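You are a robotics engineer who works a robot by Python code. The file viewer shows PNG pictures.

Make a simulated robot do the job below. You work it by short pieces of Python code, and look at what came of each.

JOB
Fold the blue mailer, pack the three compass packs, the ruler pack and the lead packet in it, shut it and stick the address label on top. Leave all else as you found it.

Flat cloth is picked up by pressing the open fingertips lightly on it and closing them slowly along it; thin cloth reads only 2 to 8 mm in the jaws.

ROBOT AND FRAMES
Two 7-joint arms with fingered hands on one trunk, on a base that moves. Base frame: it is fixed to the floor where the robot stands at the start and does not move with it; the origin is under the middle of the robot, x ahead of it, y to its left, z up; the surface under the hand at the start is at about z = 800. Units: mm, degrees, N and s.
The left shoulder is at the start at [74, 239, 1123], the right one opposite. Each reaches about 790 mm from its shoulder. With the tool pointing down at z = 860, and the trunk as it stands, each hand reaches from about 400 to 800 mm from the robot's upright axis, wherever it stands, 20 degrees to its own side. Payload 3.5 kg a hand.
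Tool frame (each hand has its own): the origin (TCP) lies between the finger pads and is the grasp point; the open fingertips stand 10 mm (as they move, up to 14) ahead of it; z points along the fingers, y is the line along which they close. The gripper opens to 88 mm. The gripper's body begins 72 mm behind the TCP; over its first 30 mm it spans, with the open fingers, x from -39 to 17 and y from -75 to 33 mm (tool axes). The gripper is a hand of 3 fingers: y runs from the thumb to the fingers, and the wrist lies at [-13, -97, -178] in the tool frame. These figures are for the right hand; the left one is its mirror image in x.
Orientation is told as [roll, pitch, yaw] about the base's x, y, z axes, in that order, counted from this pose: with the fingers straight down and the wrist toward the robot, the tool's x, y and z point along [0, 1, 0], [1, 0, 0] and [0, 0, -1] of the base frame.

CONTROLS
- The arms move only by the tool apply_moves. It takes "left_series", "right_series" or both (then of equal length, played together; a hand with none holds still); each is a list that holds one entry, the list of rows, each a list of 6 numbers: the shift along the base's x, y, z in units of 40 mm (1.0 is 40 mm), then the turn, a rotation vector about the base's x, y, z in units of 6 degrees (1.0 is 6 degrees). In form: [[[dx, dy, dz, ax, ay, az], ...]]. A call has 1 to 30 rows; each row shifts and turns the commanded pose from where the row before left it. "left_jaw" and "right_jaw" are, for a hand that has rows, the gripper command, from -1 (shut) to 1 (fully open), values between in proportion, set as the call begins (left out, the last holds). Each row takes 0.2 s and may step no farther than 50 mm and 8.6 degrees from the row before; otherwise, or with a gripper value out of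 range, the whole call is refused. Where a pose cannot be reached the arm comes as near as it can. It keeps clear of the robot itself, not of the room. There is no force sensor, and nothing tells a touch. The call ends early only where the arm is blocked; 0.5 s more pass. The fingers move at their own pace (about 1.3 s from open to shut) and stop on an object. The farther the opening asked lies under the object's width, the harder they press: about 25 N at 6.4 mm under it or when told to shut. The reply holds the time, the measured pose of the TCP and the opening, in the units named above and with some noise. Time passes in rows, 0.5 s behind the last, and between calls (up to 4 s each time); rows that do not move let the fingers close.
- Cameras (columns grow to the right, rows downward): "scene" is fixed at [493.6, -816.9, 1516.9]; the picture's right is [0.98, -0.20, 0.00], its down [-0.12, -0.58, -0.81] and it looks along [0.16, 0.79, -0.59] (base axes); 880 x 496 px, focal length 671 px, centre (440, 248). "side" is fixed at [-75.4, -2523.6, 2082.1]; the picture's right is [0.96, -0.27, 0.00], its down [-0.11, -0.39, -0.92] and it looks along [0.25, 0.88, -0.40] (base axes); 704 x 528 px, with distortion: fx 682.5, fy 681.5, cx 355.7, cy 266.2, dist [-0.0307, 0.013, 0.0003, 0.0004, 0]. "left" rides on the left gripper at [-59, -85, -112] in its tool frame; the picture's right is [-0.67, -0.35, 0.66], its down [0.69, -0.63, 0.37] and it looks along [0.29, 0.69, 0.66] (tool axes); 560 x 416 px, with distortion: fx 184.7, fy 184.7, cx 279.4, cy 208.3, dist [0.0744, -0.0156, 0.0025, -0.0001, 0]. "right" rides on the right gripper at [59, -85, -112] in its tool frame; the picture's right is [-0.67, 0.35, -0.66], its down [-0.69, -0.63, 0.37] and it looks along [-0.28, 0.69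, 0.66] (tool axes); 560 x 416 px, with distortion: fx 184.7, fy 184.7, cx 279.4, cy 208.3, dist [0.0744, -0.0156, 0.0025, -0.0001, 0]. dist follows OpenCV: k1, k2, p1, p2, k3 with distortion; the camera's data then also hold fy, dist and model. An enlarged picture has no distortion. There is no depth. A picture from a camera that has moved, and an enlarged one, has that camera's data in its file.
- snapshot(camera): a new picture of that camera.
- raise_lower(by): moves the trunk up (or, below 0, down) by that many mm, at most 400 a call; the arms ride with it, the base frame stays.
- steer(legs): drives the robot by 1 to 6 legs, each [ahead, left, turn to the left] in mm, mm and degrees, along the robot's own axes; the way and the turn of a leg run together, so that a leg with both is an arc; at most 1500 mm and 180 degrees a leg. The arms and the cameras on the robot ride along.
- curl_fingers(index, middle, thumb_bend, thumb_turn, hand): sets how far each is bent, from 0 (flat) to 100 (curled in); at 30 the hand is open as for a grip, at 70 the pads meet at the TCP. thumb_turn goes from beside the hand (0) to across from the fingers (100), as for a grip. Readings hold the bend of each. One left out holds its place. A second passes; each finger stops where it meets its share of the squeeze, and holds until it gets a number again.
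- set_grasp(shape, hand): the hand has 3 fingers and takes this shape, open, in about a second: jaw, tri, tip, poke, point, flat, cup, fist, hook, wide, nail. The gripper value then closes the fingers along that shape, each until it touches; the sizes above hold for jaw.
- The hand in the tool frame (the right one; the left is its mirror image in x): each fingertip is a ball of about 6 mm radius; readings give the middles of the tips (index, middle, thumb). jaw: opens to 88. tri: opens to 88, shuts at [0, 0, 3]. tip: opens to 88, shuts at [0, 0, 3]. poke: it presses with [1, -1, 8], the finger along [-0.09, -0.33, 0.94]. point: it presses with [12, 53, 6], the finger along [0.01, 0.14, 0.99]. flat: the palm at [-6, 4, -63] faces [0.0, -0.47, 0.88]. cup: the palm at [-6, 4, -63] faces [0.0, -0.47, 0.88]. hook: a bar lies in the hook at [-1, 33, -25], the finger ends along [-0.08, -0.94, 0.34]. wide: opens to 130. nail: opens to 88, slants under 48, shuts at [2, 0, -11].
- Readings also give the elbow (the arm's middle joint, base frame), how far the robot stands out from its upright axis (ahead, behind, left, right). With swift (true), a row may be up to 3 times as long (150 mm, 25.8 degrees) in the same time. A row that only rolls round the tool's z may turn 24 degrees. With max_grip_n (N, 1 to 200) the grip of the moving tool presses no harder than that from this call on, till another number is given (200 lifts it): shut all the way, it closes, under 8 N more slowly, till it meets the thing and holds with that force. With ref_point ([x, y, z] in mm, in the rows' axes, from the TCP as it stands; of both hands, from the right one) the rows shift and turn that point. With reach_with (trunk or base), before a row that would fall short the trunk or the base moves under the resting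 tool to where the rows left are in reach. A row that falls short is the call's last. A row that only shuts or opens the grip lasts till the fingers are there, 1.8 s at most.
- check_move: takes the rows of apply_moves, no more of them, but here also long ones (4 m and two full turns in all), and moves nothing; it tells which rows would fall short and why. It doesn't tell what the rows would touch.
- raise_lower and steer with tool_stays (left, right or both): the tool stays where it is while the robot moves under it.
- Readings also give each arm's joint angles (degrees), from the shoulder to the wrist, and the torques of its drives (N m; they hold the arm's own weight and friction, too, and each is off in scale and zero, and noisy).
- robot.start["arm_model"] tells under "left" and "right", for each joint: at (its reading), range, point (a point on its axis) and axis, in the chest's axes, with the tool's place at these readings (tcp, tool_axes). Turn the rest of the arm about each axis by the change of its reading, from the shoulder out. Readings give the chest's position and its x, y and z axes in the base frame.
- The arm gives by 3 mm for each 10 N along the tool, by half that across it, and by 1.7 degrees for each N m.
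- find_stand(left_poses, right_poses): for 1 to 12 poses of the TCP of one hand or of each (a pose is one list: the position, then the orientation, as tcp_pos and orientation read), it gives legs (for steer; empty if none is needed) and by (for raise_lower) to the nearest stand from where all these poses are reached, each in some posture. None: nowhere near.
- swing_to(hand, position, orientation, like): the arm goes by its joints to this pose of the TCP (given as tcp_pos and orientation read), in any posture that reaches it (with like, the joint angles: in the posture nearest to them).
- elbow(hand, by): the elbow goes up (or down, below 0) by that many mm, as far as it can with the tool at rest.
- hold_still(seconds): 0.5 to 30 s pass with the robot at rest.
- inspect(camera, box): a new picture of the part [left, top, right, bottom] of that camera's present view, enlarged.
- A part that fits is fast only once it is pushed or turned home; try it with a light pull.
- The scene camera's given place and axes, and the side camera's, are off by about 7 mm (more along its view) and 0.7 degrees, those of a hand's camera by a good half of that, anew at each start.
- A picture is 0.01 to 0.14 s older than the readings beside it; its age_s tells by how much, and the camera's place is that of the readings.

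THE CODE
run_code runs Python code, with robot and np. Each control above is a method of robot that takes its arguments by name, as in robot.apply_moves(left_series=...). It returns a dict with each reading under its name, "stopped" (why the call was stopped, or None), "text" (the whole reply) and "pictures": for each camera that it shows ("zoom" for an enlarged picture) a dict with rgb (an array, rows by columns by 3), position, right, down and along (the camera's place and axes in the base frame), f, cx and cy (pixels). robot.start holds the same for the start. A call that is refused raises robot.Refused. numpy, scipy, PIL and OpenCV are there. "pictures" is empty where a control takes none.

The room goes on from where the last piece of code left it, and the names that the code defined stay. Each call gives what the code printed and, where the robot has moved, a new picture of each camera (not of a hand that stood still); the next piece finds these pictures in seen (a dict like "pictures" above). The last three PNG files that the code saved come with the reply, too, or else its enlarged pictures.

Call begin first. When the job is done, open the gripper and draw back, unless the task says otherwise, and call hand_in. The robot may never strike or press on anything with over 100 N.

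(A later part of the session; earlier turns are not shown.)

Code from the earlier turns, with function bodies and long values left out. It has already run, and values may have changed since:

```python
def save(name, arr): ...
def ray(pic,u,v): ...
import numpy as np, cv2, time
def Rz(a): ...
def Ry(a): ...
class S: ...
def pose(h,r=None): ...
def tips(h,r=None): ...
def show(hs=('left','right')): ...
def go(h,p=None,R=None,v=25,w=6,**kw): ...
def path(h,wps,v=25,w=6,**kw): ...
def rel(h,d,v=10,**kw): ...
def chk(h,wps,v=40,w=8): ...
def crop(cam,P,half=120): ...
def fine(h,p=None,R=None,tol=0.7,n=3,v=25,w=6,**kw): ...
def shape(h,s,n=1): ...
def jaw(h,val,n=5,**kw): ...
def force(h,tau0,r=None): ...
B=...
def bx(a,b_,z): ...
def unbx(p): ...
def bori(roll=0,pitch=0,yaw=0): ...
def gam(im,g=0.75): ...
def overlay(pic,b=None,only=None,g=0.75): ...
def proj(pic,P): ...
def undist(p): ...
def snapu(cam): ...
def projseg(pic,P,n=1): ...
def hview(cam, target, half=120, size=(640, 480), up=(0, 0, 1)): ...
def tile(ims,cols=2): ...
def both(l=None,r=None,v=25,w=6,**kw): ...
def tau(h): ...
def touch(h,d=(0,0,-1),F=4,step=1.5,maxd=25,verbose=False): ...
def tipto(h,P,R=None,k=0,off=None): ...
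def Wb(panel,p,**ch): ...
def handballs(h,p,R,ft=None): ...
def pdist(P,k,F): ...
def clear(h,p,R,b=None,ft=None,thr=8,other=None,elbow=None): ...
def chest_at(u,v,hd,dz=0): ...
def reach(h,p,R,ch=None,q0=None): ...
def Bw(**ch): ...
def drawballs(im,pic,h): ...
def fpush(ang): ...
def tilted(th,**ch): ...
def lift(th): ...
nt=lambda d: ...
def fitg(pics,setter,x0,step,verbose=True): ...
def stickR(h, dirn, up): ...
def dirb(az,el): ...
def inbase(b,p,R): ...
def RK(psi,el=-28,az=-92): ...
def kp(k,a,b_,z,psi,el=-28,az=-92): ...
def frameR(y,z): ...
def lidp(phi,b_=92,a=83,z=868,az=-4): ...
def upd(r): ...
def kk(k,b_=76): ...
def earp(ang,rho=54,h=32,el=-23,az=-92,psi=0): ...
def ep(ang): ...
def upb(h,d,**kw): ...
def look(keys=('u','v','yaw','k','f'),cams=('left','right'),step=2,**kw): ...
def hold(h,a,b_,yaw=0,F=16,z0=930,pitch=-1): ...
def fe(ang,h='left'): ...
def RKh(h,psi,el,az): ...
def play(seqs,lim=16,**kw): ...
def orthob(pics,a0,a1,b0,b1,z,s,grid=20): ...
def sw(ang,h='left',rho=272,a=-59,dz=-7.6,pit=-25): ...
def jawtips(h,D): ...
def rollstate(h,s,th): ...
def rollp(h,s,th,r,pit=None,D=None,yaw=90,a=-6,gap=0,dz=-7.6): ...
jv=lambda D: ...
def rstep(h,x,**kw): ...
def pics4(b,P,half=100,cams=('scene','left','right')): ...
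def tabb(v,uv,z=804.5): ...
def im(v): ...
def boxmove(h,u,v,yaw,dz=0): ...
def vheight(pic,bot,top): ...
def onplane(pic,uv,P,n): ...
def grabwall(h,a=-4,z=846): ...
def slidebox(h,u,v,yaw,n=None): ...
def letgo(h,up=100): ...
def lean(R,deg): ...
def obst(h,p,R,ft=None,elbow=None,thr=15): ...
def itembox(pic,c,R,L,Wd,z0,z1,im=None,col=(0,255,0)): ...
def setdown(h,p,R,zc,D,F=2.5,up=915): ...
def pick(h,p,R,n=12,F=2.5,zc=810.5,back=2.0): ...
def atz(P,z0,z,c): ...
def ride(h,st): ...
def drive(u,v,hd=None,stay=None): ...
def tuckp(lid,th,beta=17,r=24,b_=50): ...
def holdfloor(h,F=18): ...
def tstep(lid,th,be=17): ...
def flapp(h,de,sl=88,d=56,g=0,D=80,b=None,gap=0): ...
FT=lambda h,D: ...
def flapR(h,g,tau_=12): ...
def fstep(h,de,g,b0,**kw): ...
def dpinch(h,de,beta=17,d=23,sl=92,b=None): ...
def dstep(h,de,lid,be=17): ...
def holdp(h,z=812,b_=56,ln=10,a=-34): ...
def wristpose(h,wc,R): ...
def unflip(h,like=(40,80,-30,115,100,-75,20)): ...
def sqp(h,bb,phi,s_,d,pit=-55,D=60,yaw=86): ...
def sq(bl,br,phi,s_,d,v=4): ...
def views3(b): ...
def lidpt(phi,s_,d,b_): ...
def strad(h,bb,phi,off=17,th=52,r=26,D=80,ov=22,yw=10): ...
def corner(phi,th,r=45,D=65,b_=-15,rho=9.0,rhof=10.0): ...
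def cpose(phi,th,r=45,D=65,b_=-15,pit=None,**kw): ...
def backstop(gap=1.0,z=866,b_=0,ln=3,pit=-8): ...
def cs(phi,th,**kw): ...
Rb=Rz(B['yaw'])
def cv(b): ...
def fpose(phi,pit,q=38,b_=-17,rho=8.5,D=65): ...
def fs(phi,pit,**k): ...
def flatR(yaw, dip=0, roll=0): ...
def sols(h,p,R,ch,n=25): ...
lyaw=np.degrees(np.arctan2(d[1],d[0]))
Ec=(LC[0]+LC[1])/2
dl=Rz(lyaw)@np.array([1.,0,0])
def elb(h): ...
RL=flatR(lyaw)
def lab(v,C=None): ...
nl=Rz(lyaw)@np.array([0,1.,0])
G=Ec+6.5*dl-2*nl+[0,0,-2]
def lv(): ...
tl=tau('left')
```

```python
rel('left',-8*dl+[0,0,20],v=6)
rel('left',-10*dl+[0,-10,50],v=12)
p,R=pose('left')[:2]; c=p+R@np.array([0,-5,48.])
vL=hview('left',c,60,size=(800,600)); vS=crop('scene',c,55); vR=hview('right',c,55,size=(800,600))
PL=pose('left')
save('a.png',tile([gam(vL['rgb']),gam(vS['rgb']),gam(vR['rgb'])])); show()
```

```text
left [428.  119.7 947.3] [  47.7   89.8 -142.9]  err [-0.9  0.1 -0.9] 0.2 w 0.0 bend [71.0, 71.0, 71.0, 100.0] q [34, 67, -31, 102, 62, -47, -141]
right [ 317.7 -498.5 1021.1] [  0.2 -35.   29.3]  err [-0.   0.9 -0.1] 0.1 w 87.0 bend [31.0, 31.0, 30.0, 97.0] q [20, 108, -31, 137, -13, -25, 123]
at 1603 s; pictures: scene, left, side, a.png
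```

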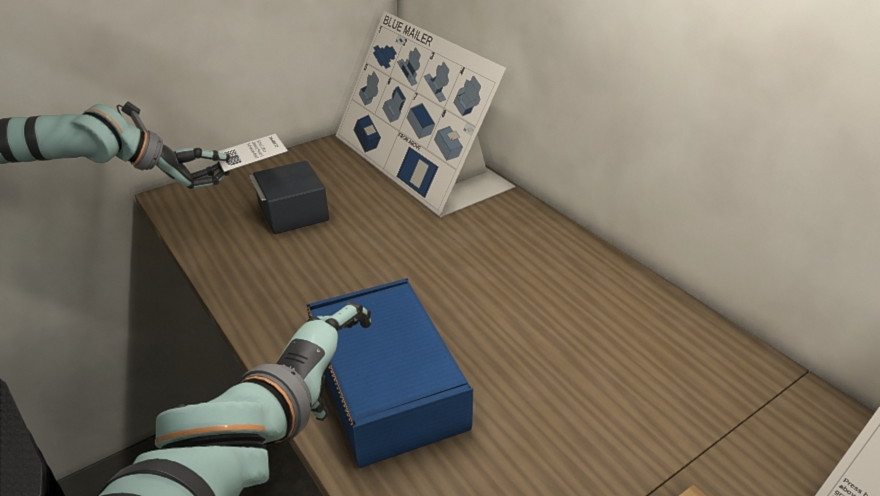

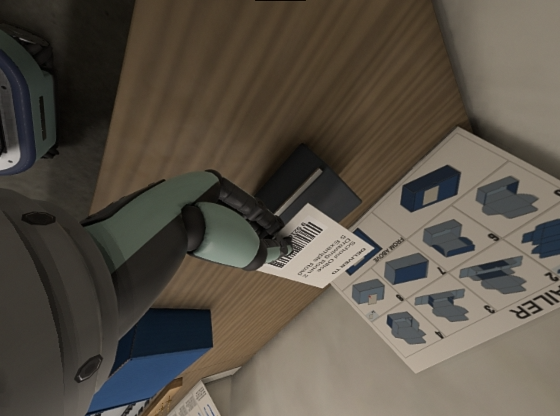

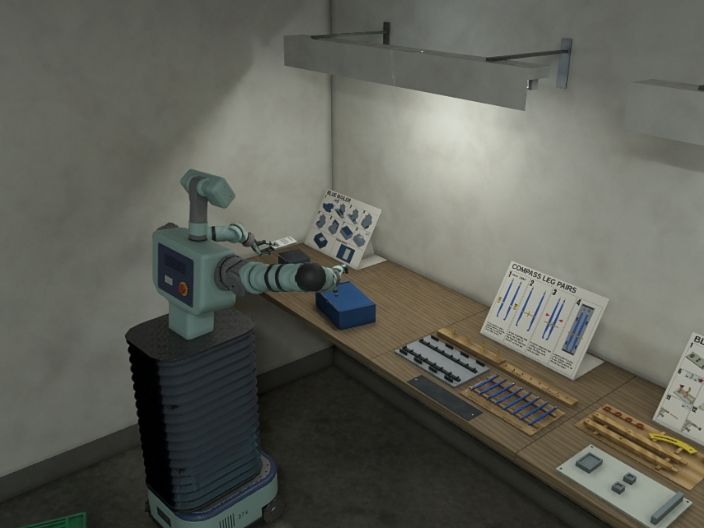

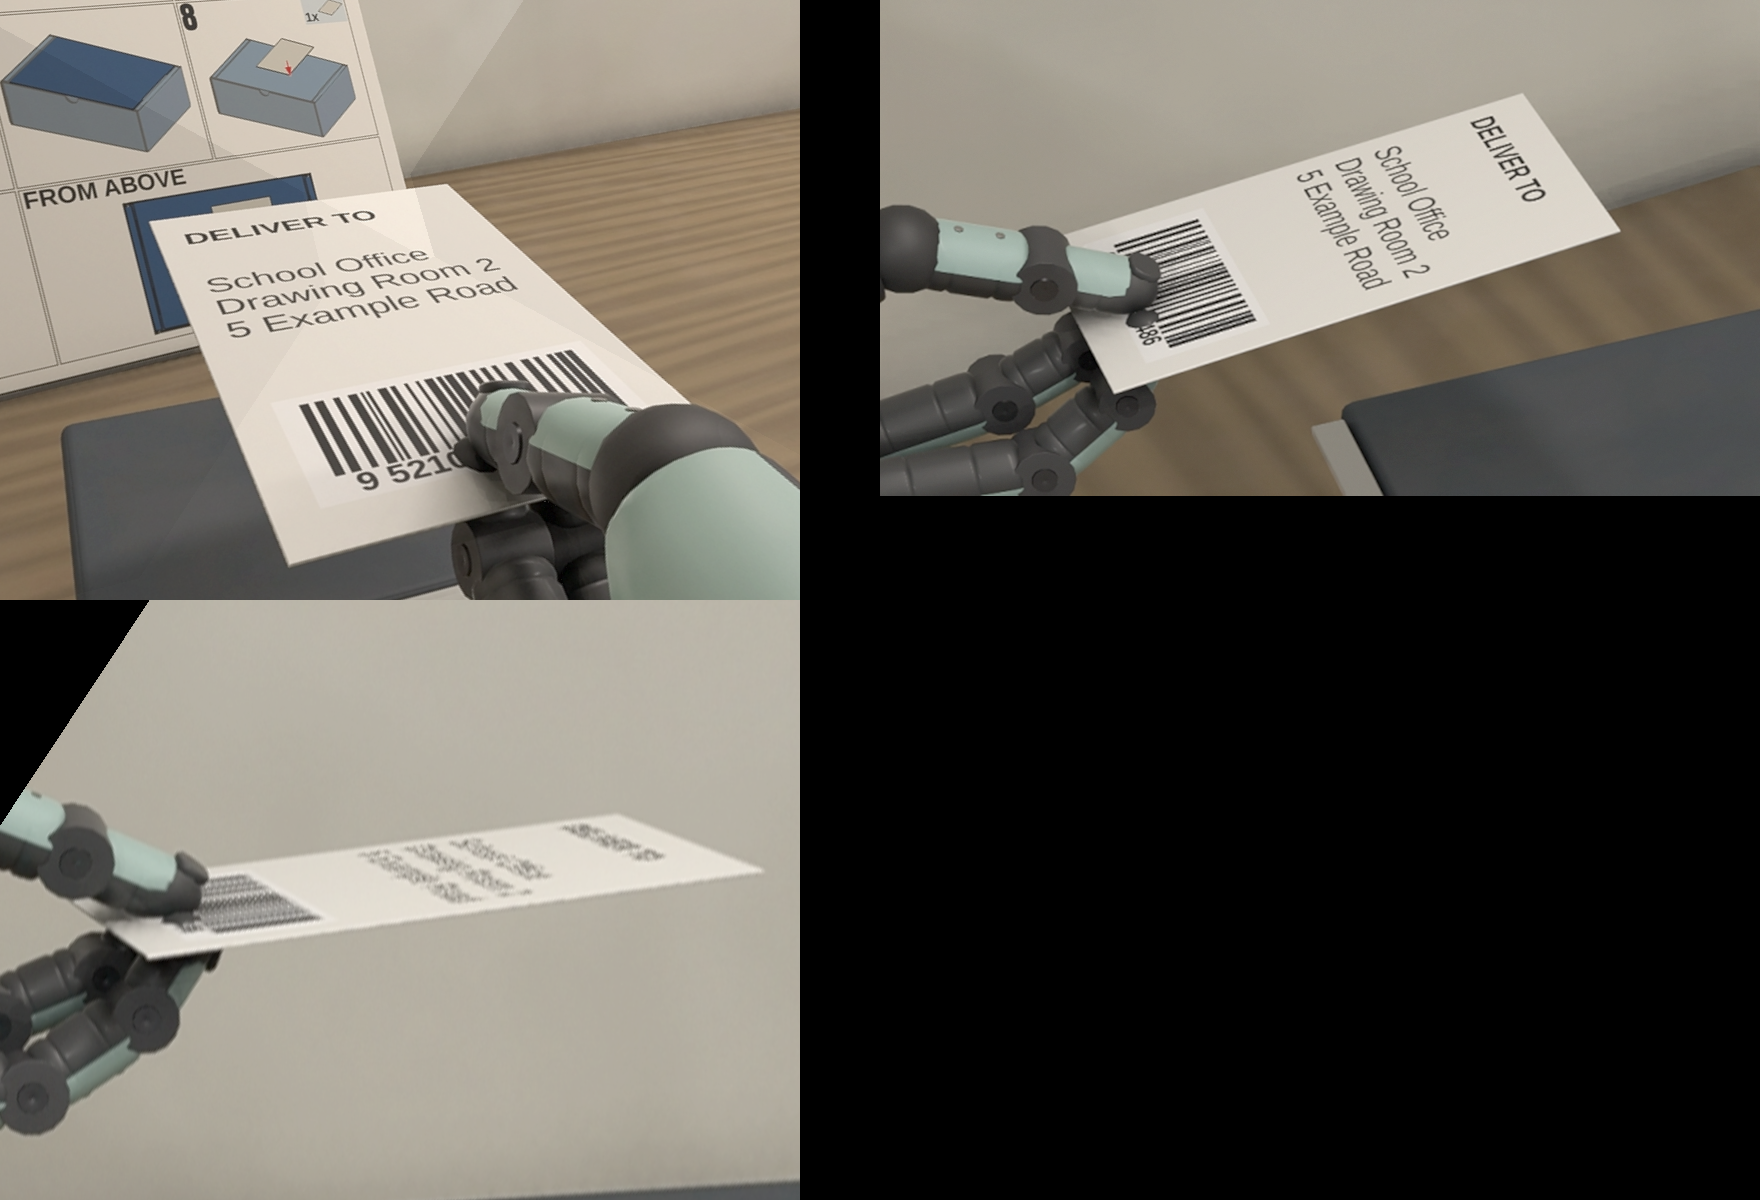

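```python
from scipy.spatial.transform import Rotation as Rot
from scipy.optimize import least_squares
LP=np.array([[-57,38.1,0],[-57,-38.1,0],[57,-38.1,0],[57,38.1,0.]])  # near-left, near-right, far-right, far-left
def fitlabel(views,c0,R0,wt=(1,0.3,0.3)):
    def rs(x):
        R=R0@Rot.from_rotvec(np.radians(x[3:6])).as_matrix(); out=[]
        for k,(v,pts) in enumerate(views):
            off=x[6+3*k:9+3*k]
            for i,uv in pts.items():
                o,d=ray(v,*uv); w=c0+x[:3]+R@LP[i]+off-o; out+=list(w-d*(w@d))
            out+=list(off*wt[k])
        return out
    s=least_squares(rs,np.zeros(6+3*len(views))); print('res',np.abs(s.fun).max().round(2),'offs',s.x[6:].round(1))
    return c0+s.x[:3],R0@Rot.from_rotvec(np.radians(s.x[3:6])).as_matrix()
cL,RLb=fitlabel([(vL,{0:(290,567),3:(149,221),2:(447,184)}),(vS,{1:(234,393),2:(740,231),3:(643,93)}),(vR,{1:(150,360),2:(764,271),3:(618,213)})],c,Rz(lyaw),wt=(3,0.1,0.1))
print(cL,Rot.from_matrix(RLb).as_euler('xyz',degrees=True))
LT=(PL[1].T@(cL-PL[0]),PL[1].T@RLb); print(LT[0],(PL[1].T@(cL+RLb@LP.mean(0)*0+RLb@np.array([-57,0,0])-PL[0])))
def labpose(tilt,h=0,a=57,b_=-19,zl=880.6):
    Rl=Rz(B['yaw'])@Ry(tilt); far=bx(a,b_,zl+h); cl=far-Rl@np.array([57,0,0.])
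    R=Rl@LT[1].T; return cl-R@LT[0],R
for tilt in (15,18,21):
    p,R=labpose(tilt); print(tilt,unbx(p).round(1),clear('left',p,R,B,thr=15), sols('left',p,R,chest_at(-150,-420,0),8)[:1])
```

```text
res 0.48 offs [-0.  -0.  -0.   4.8  2.7  2.2  3.9  1.7  4.7]
[473.5 113.6 950.2] [ 0.3 -5.1 -8.9]
[-2.4 -3.  45.9] [ -0.7   2.2 -10.9]
15 [-42.2 -20.  908.4] {'idx-f': 5, 'mid-f': -4, 'idx-lid': 6, 'mid-lid': -2, 'idx-tuck': 6, 'mid-tuck': -2} [(38, [59, 32, -55, 106, 66, -101, -91], [165.0, -90.0, 1014.0])]
18 [-40.6 -20.  913.6] {'idx-f': 12, 'mid-f': 3, 'idx-lid': 13, 'mid-lid': 4, 'idx-tuck': 13, 'mid-tuck': 4} [(40, [51, 22, -40, 104, 66, -116, -98], [142.0, -126.0, 966.0])]
21 [-38.7 -20.  918.6] {'mid-f': 10, 'mid-lid': 11, 'mid-tuck': 11} [(42, [59, 28, -48, 102, 75, -111, -92], [169.0, -108.0, 1009.0])]
at 1603 s; pictures: none, as the robot has not moved
```

```python
rel('left',[0,0,20],v=12)
drive(-150,-420,0)
show()
TILT=19.5
pP,RP=labpose(TILT)
wl=[(np.array([430,-220,985.]),flatR(-14,10)),(pP+[0,0,60],RP),(pP+[0,0,15],RP),(pP,RP),(pP-45*Rb[:,0],RP)]
print(chk('left',wl))
for yw,pit in ((60,-15),(75,-20)):
    Rp=bori(0,pit,yw); pp=bx(47,-19,884.5)-Rp@np.array([1,-1,8.])
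    print(yw,chk('right',[(np.array([420,-560,1010.]),bori(0,-25,50)),(pp+[0,-30,70],Rp),(pp,Rp)]),clear('right',pp,Rp,B,ft=[[1,0,2],[-9,10,-30],[0,-10,-25]],thr=40,other=(pP,RP)))
```

```text
robot [-145.5 -418.1] -0.2
left [468.6 -88.9 968. ] [  48.5   89.8 -146.8]  err [0. 0. 0.] 0.0 w 0.0 bend [71.0, 71.0, 71.0, 100.0] q [36, 69, -30, 103, 64, -49, -140]
right [ 306.3 -697.9 1021.1] [  0.2 -34.9  24.4]  err [0. 0. 0.] 0.0 w 87.0 bend [31.0, 31.0, 30.0, 97.0] q [20, 108, -31, 137, -13, -25, 123]
every row is in reach
left fingertips at the last pose, as now bent (base frame): [[476.0, -190.0, 912.0], [478.0, -203.0, 911.0], [479.0, -194.0, 919.0]]
60 every row is in reach
right fingertips at the last pose, as now bent (base frame): [[616.0, -126.0, 902.0], [630.0, -129.0, 901.0], [589.0, -217.0, 878.0]] {'idx-k': 25, 'idxT-k': 24, 'mid-k': 32, 'idx-lid': 12, 'idxT-lid': 3, 'mid-lid': 31, 'midT-lid': 37, 'thb-lid': 23, 'thbT-lid': 27, 'cam-other': 31}
75 every row is in reach
right fingertips at the last pose, as now bent (base frame): [[604.0, -126.0, 906.0], [618.0, -126.0, 905.0], [601.0, -218.0, 874.0]] {'idx-k': 27, 'idxT-k': 24, 'mid-k': 35, 'thb-k': 39, 'thbT-k': 39, 'idx-lid': 12, 'idxT-lid': 3, 'mid-lid': 32, 'midT-lid': 37, 'thb-lid': 19, 'thbT-lid': 25, 'thb-pR': 37, 'thb-iR': 37, 'thb-dR': 36}
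at 1606 s; pictures: scene, right, left, side
```

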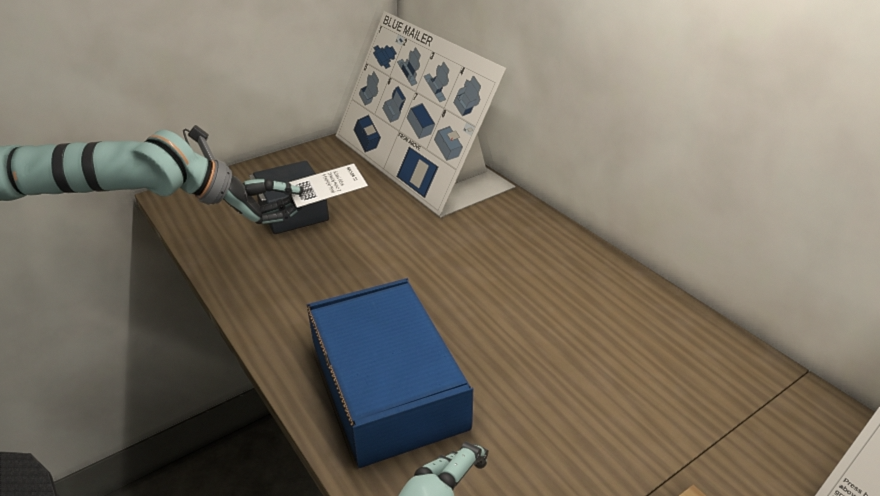

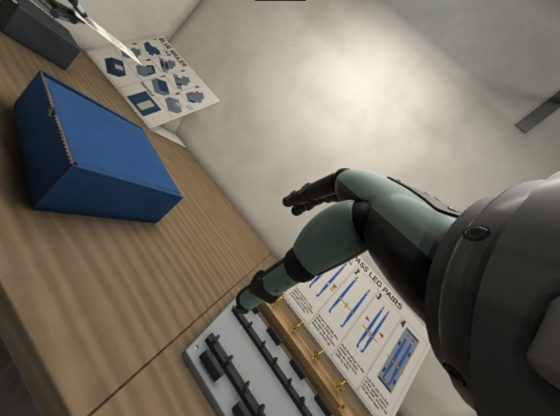

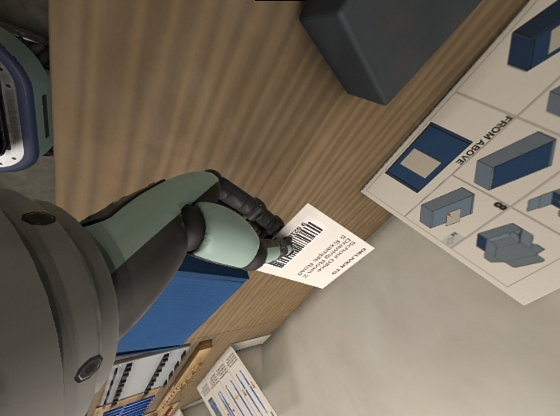

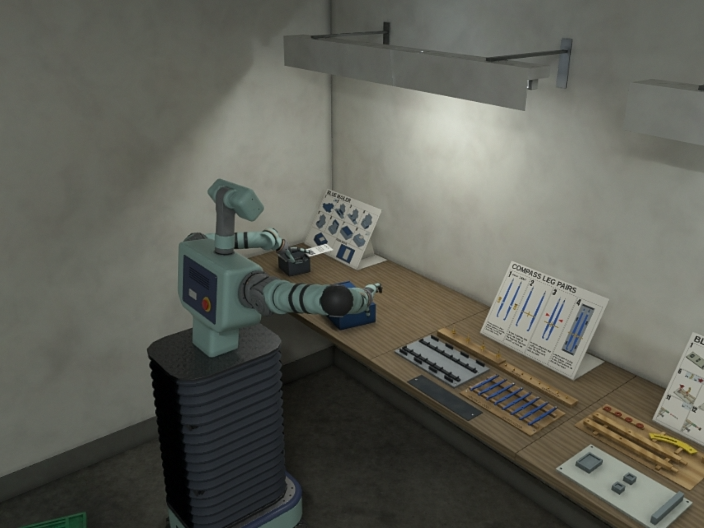

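```python
path('left',wl[:2],v=20,w=4)
go('left',pP+[0,0,22],RP,v=8)
OL=np.mean([pose('left')[0]-S.cmd['left'][0]],0); print(OL)
shape('right','poke')
print(S.r['right_fingertips'])
Rp=bori(0,-15,75); pp=bx(47,-19,884.5)-Rp@np.array([1,-1,8.])
path('right',[(np.array([420,-600,1010.]),bori(0,-25,50)),(pp+Rb@np.array([10,-70,45]),Rp)],v=25,w=6)
show()
def labnow():
    p,R=pose('left')[:2]; return p+R@LT[0]+LP@(R@LT[1]).T
TG=np.array([bx(a,b_,880.6) for a,b_ in ((-57,19.1),(-57,-57.1),(57,-57.1),(57,19.1))])
def lab2(v,C=None):
    im=overlay(v,B,only=['lid','f'])
    for CC,col in ((labnow() if C is None else C,(255,0,0)),(TG,(0,255,0))):
        cv2.polylines(im,[np.round(proj(v,CC)*8).astype(np.int32)],True,col,1,cv2.LINE_AA,3)
    return im
def lv2():
    c=bx(0,-15,890); vL=hview('left',c,85,size=(880,600)); vS=crop('scene',c,100); vR=hview('right',c,85,size=(880,600))
    save('a.png',tile([lab2(vL),lab2(vS),lab2(vR)])); return vL,vS,vR
vL,vS,vR=lv2()
```

```text
[-1.9 -0.7 -0.8]
[[2.0, -0.3, 2.7], [-8.1, -2.5, -39.4], [5.3, -2.6, -33.6]]
left [ 398.5 -381.5  936.8] [  2.9  65.2 167.1]  err [-0.4  0.2 -1.3] 0.1 w 0.0 bend [71.0, 71.0, 71.0, 100.0] q [66, 34, -55, 106, 78, -106, -87]
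right [ 475.1 -472.6  937.6] [  0.1 -15.1  60.9]  err [-1.2  1.   0.1] 0.1 w 0.1 bend [71.0, 93.0, 100.0, 100.0] q [82, 46, -77, 74, 122, -35, -22]
at 1616 s; pictures: scene, right, left, side, a.png
```

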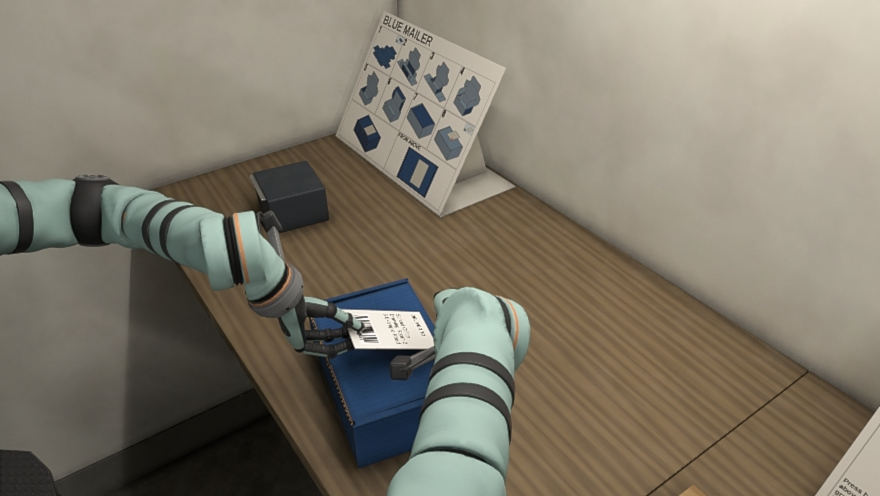

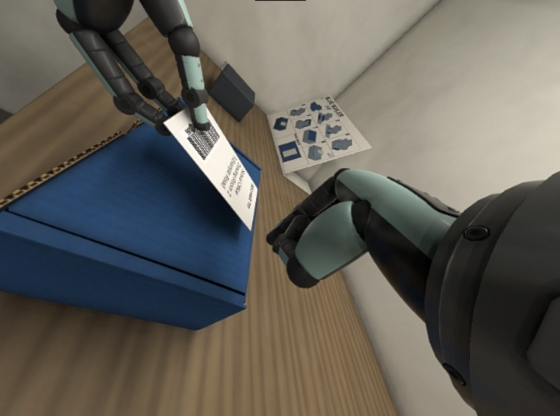

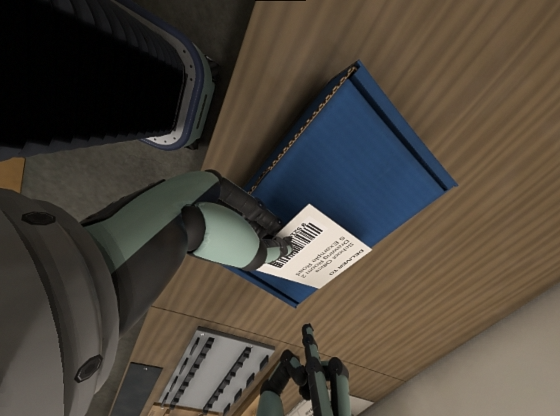

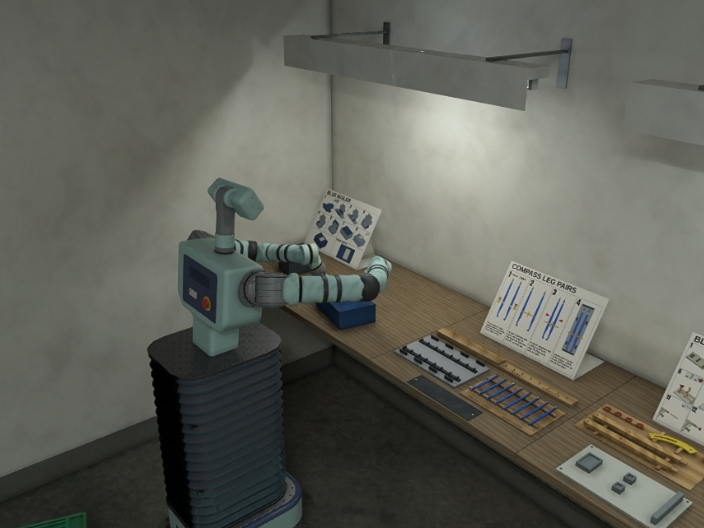

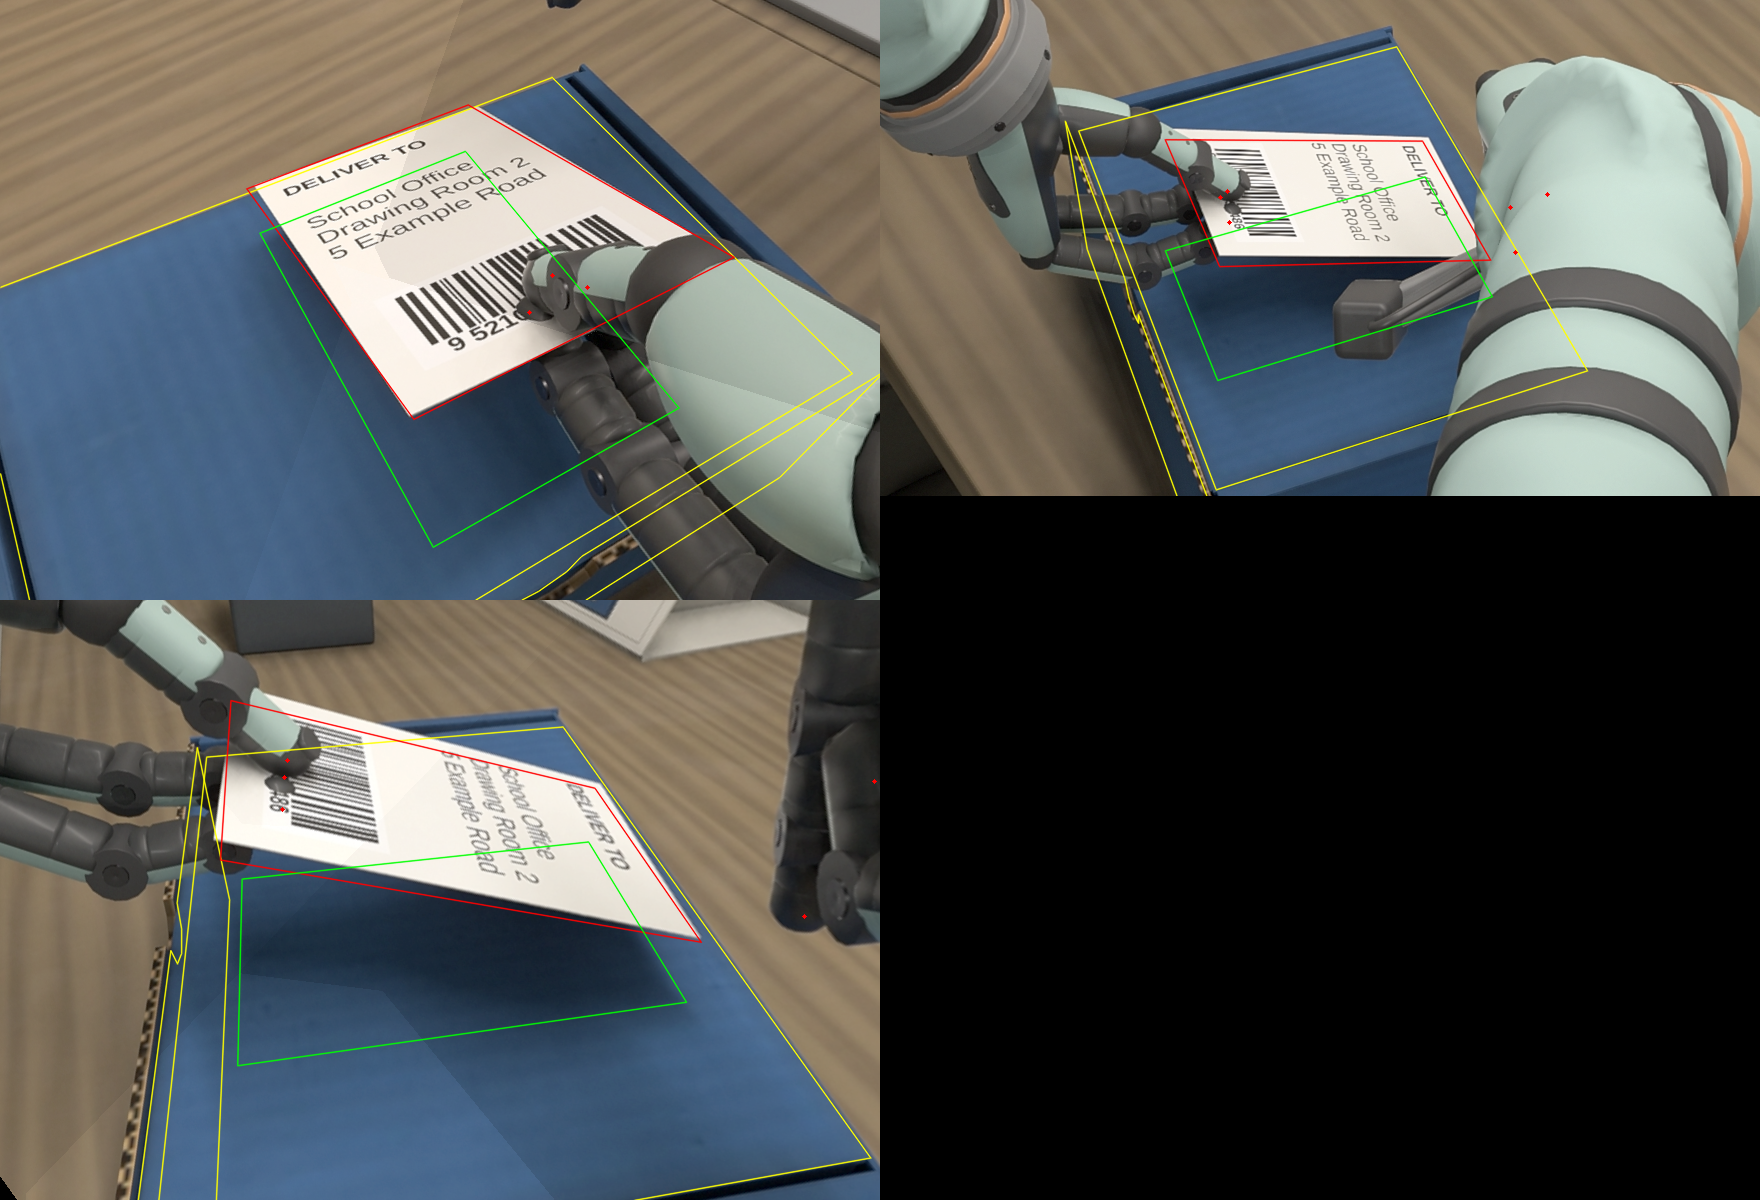

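```python
pP,RP=labpose(TILT,a=56)
go('left',pP+[0,0,8]-OL,RP,v=5)
go('left',pP+[0,0,2]-OL,RP,v=3)
print(unbx(labnow()).round(1))
vL,vS,vR=lv2()
```

```text
[[-48.6  21.3 922.5]
 [-48.5 -54.9 922.6]
 [ 59.  -54.9 884.5]
 [ 58.9  21.3 884.4]]
at 1618 s; pictures: scene, left, side, a.png
```

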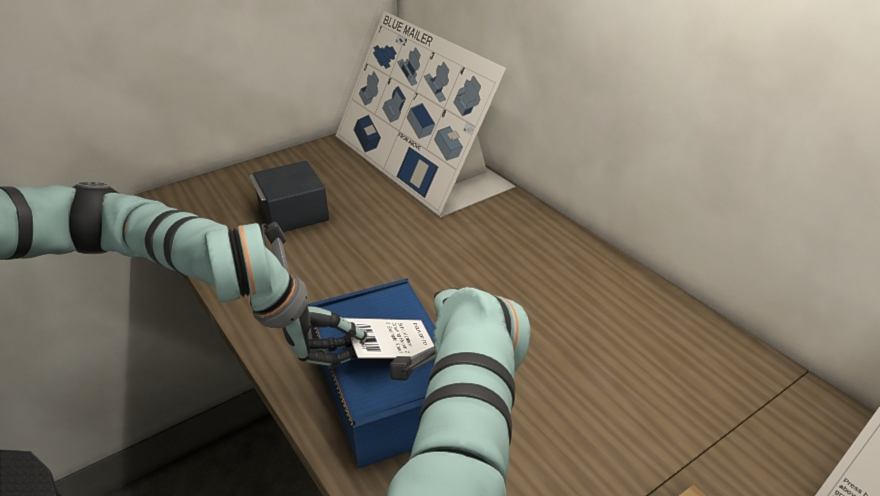

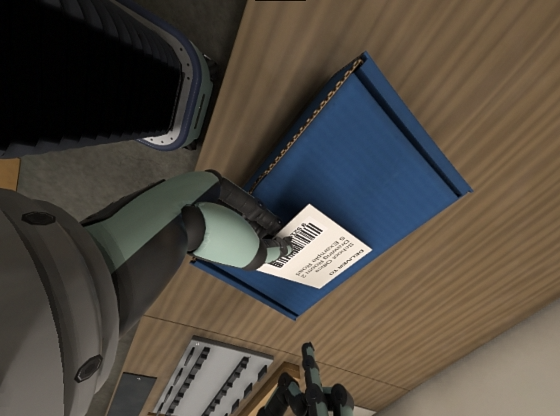

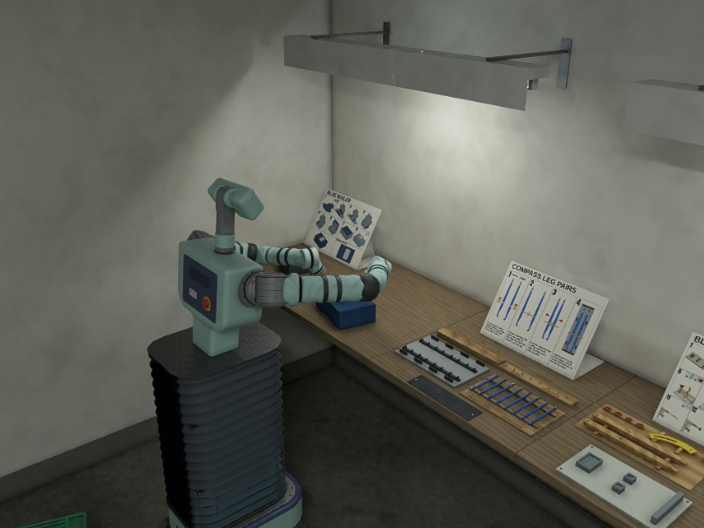

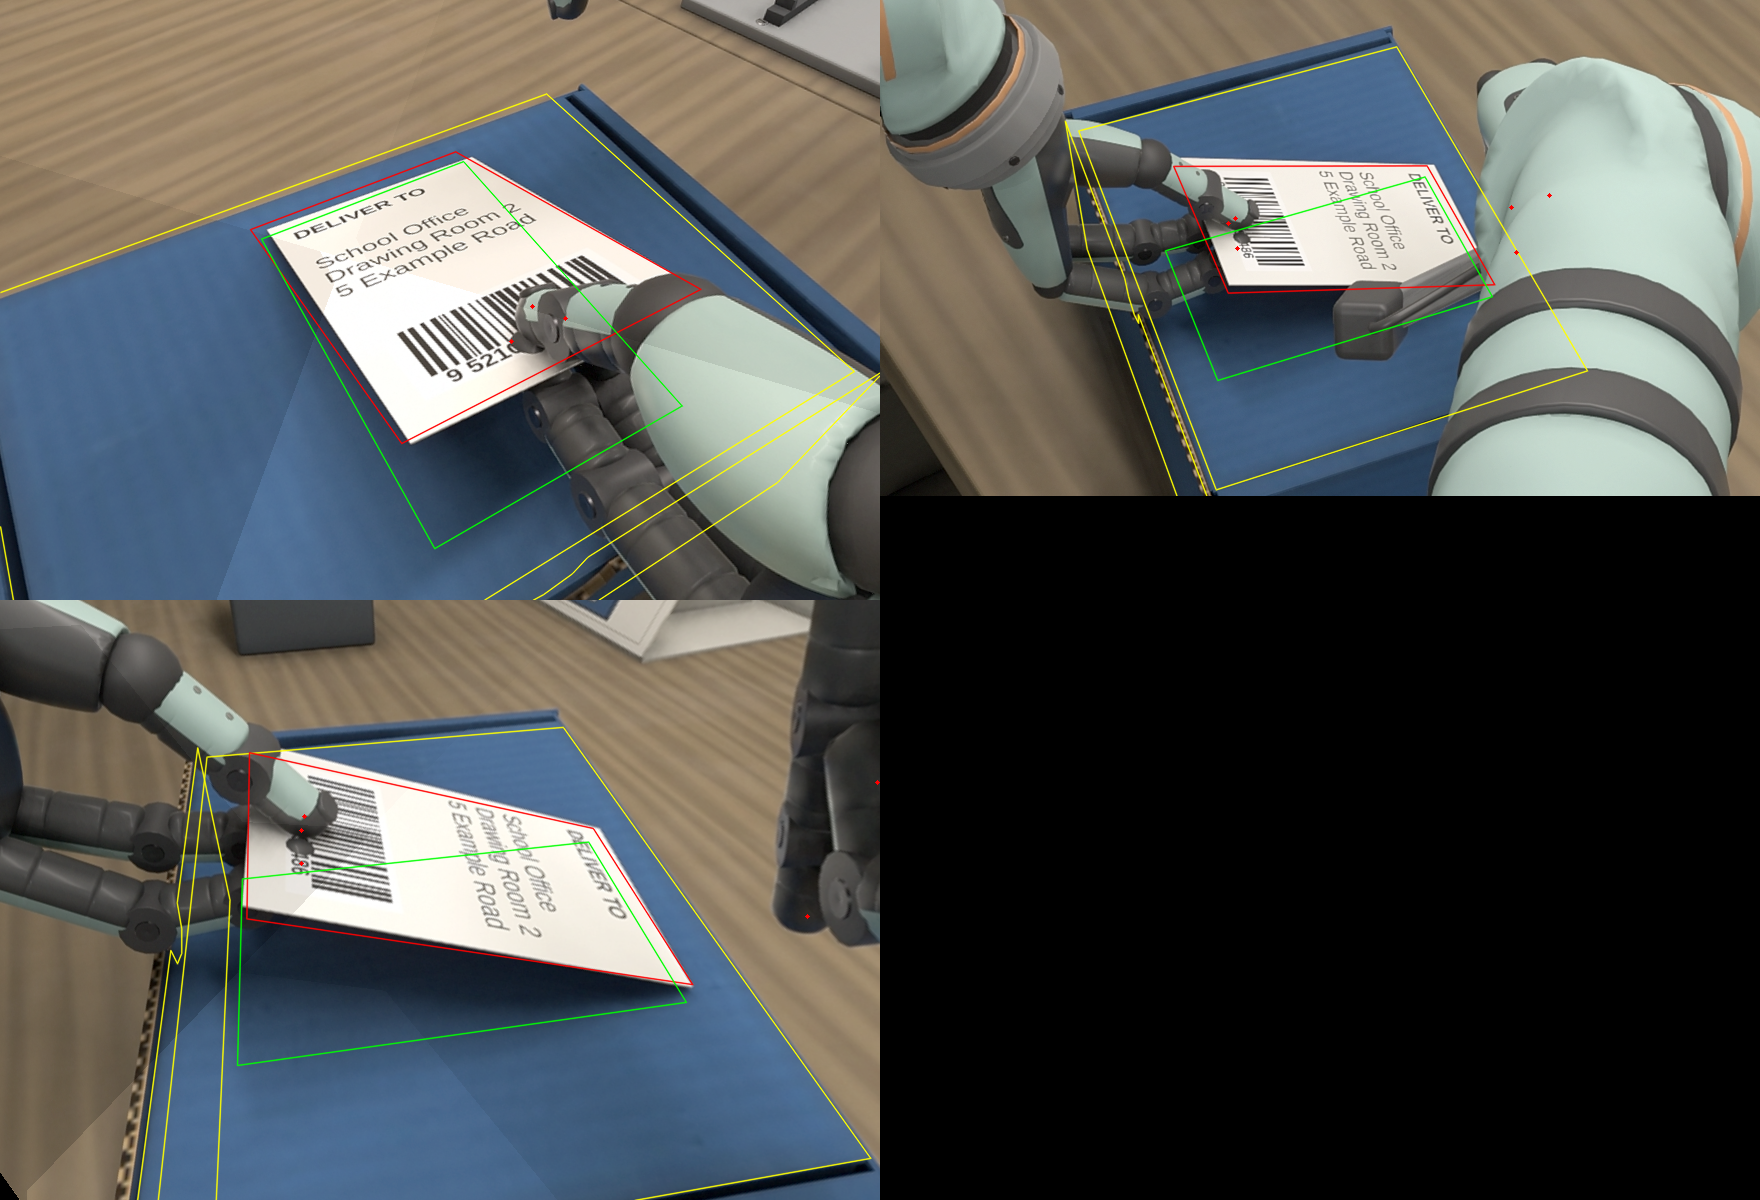

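```python
rel('left',Rb@np.array([-3,-1.5,0]),v=2)
rel('left',[0,0,-4.5],v=2)
print(unbx(labnow()).round(1))
def pk(a,b_,z): return bx(a,b_,z+6)-Rp@np.array([2,-0.3,2.7])
go('right',pk(49,-19,905),Rp,v=12)
OR=pose('right')[0]-S.cmd['right'][0]; print(OR)
go('right',pk(49,-19,891)-OR,Rp,v=4)
print(unbx(tips('right')[0]))
vL,vS,vR=lv2()
```

```text
[[-51.4  19.7 917.4]
 [-51.5 -56.5 917.5]
 [ 56.  -56.7 879.4]
 [ 56.   19.5 879.3]]
[-1.8  2.8 -1.5]
[ 49.5 -19.8 897.8]
at 1623 s; pictures: scene, right, left, side, a.png
```

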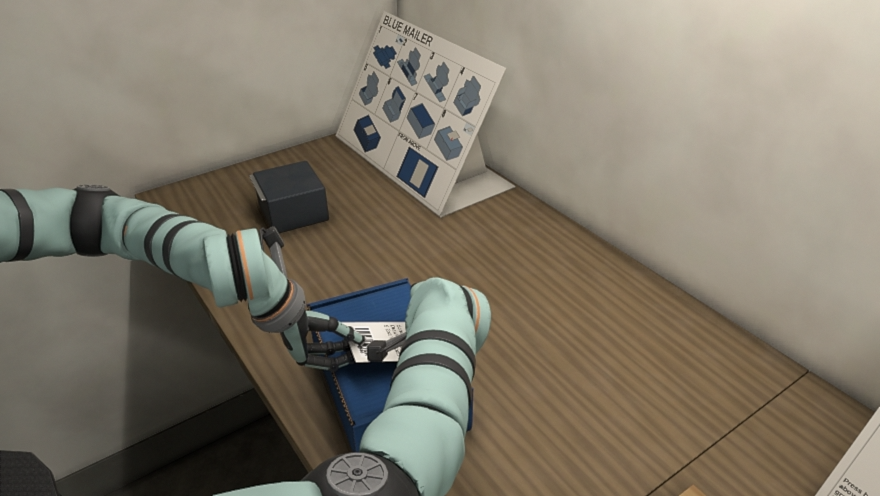

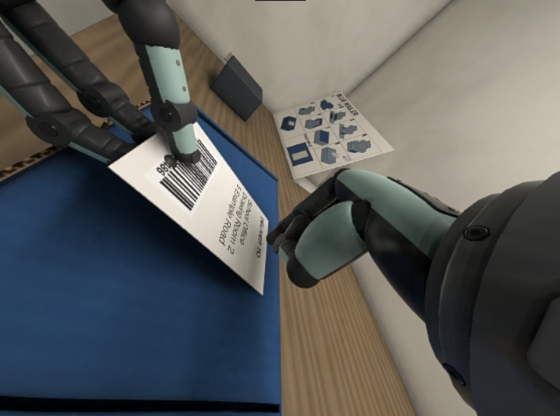

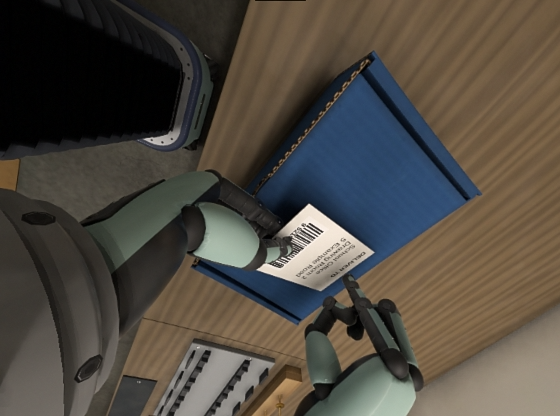

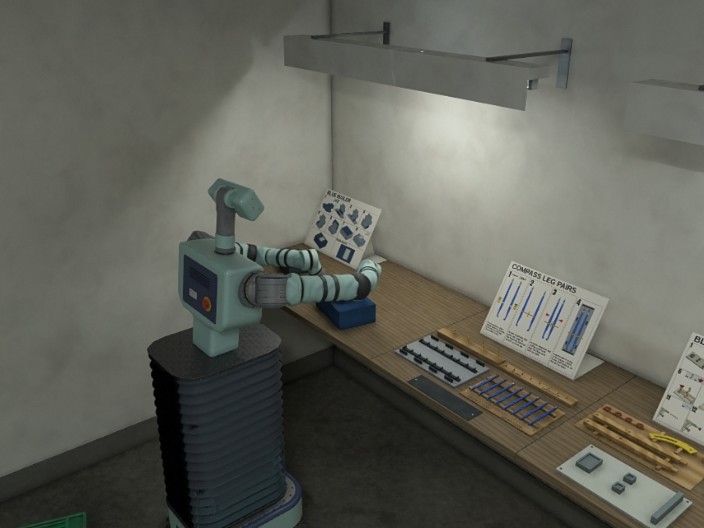

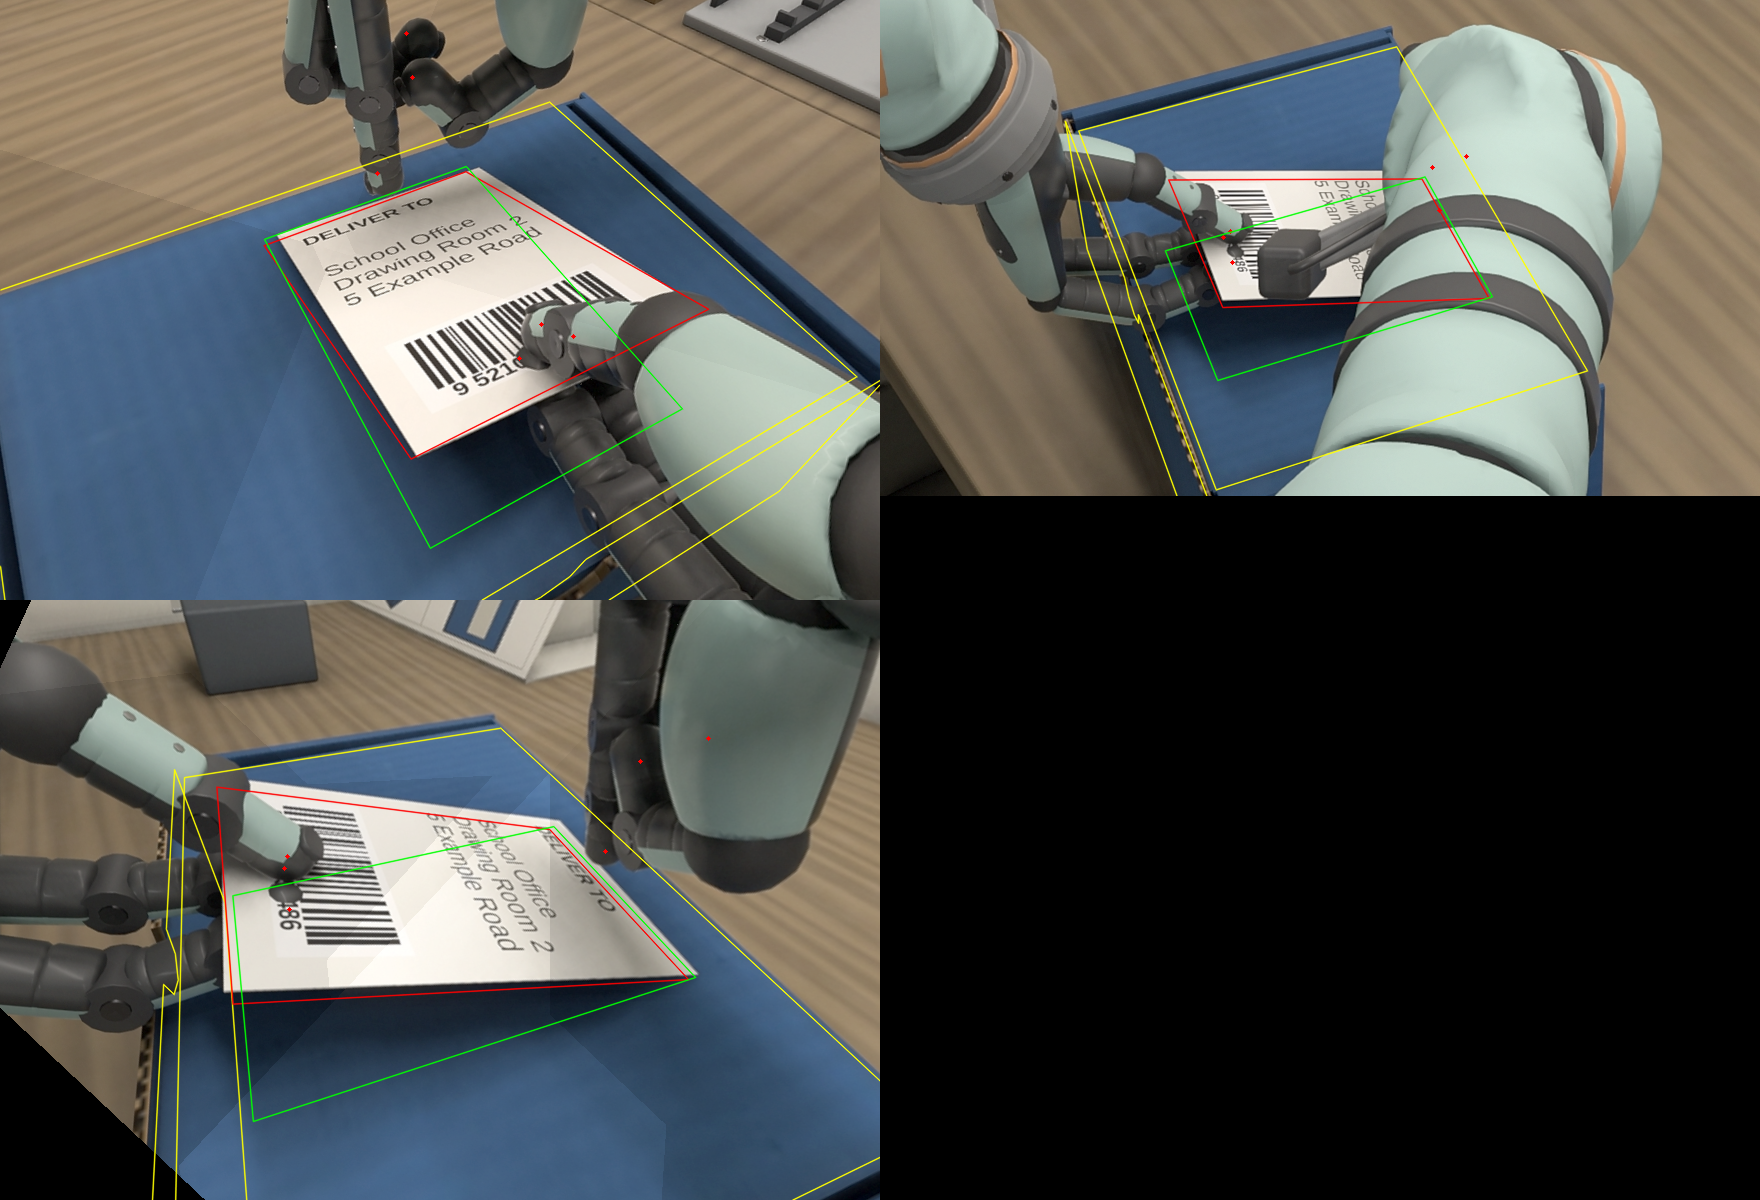

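```python
rel('right',[0,0,-2],v=2)
f=touch('right',(0,0,-1),F=2.5,step=1.2,maxd=9,verbose=True)
print(unbx(tips('right')[0]))
vL,vS,vR=lv2()
```

```text
2.4 [ 486.9 -404.3  895.7] [0.5 0.6 0.1]
3.6 [ 488.5 -405.8  893.7] [-0.4 -0.6  1.3]
4.8 [ 488.  -404.4  893.4] [ 0.7 -0.   0.1]
6.0 [ 488.5 -405.1  892.8] [ 0.6 -0.1  0.2]
7.2 [ 488.6 -405.2  892.6] [0.4 0.4 1.6]
8.4 [ 488.7 -405.4  892.6] [1.1 0.7 2.1]
9.6 [ 489.2 -406.1  892.1] [ 0.9 -0.1  5.4]
touch right went 9.6 at [ 489.2 -406.1  892.1] F [ 0.9 -0.1  5.4]
[ 52.3 -20.2 889.2]
at 1627 s; pictures: scene, right, side, a.png
```

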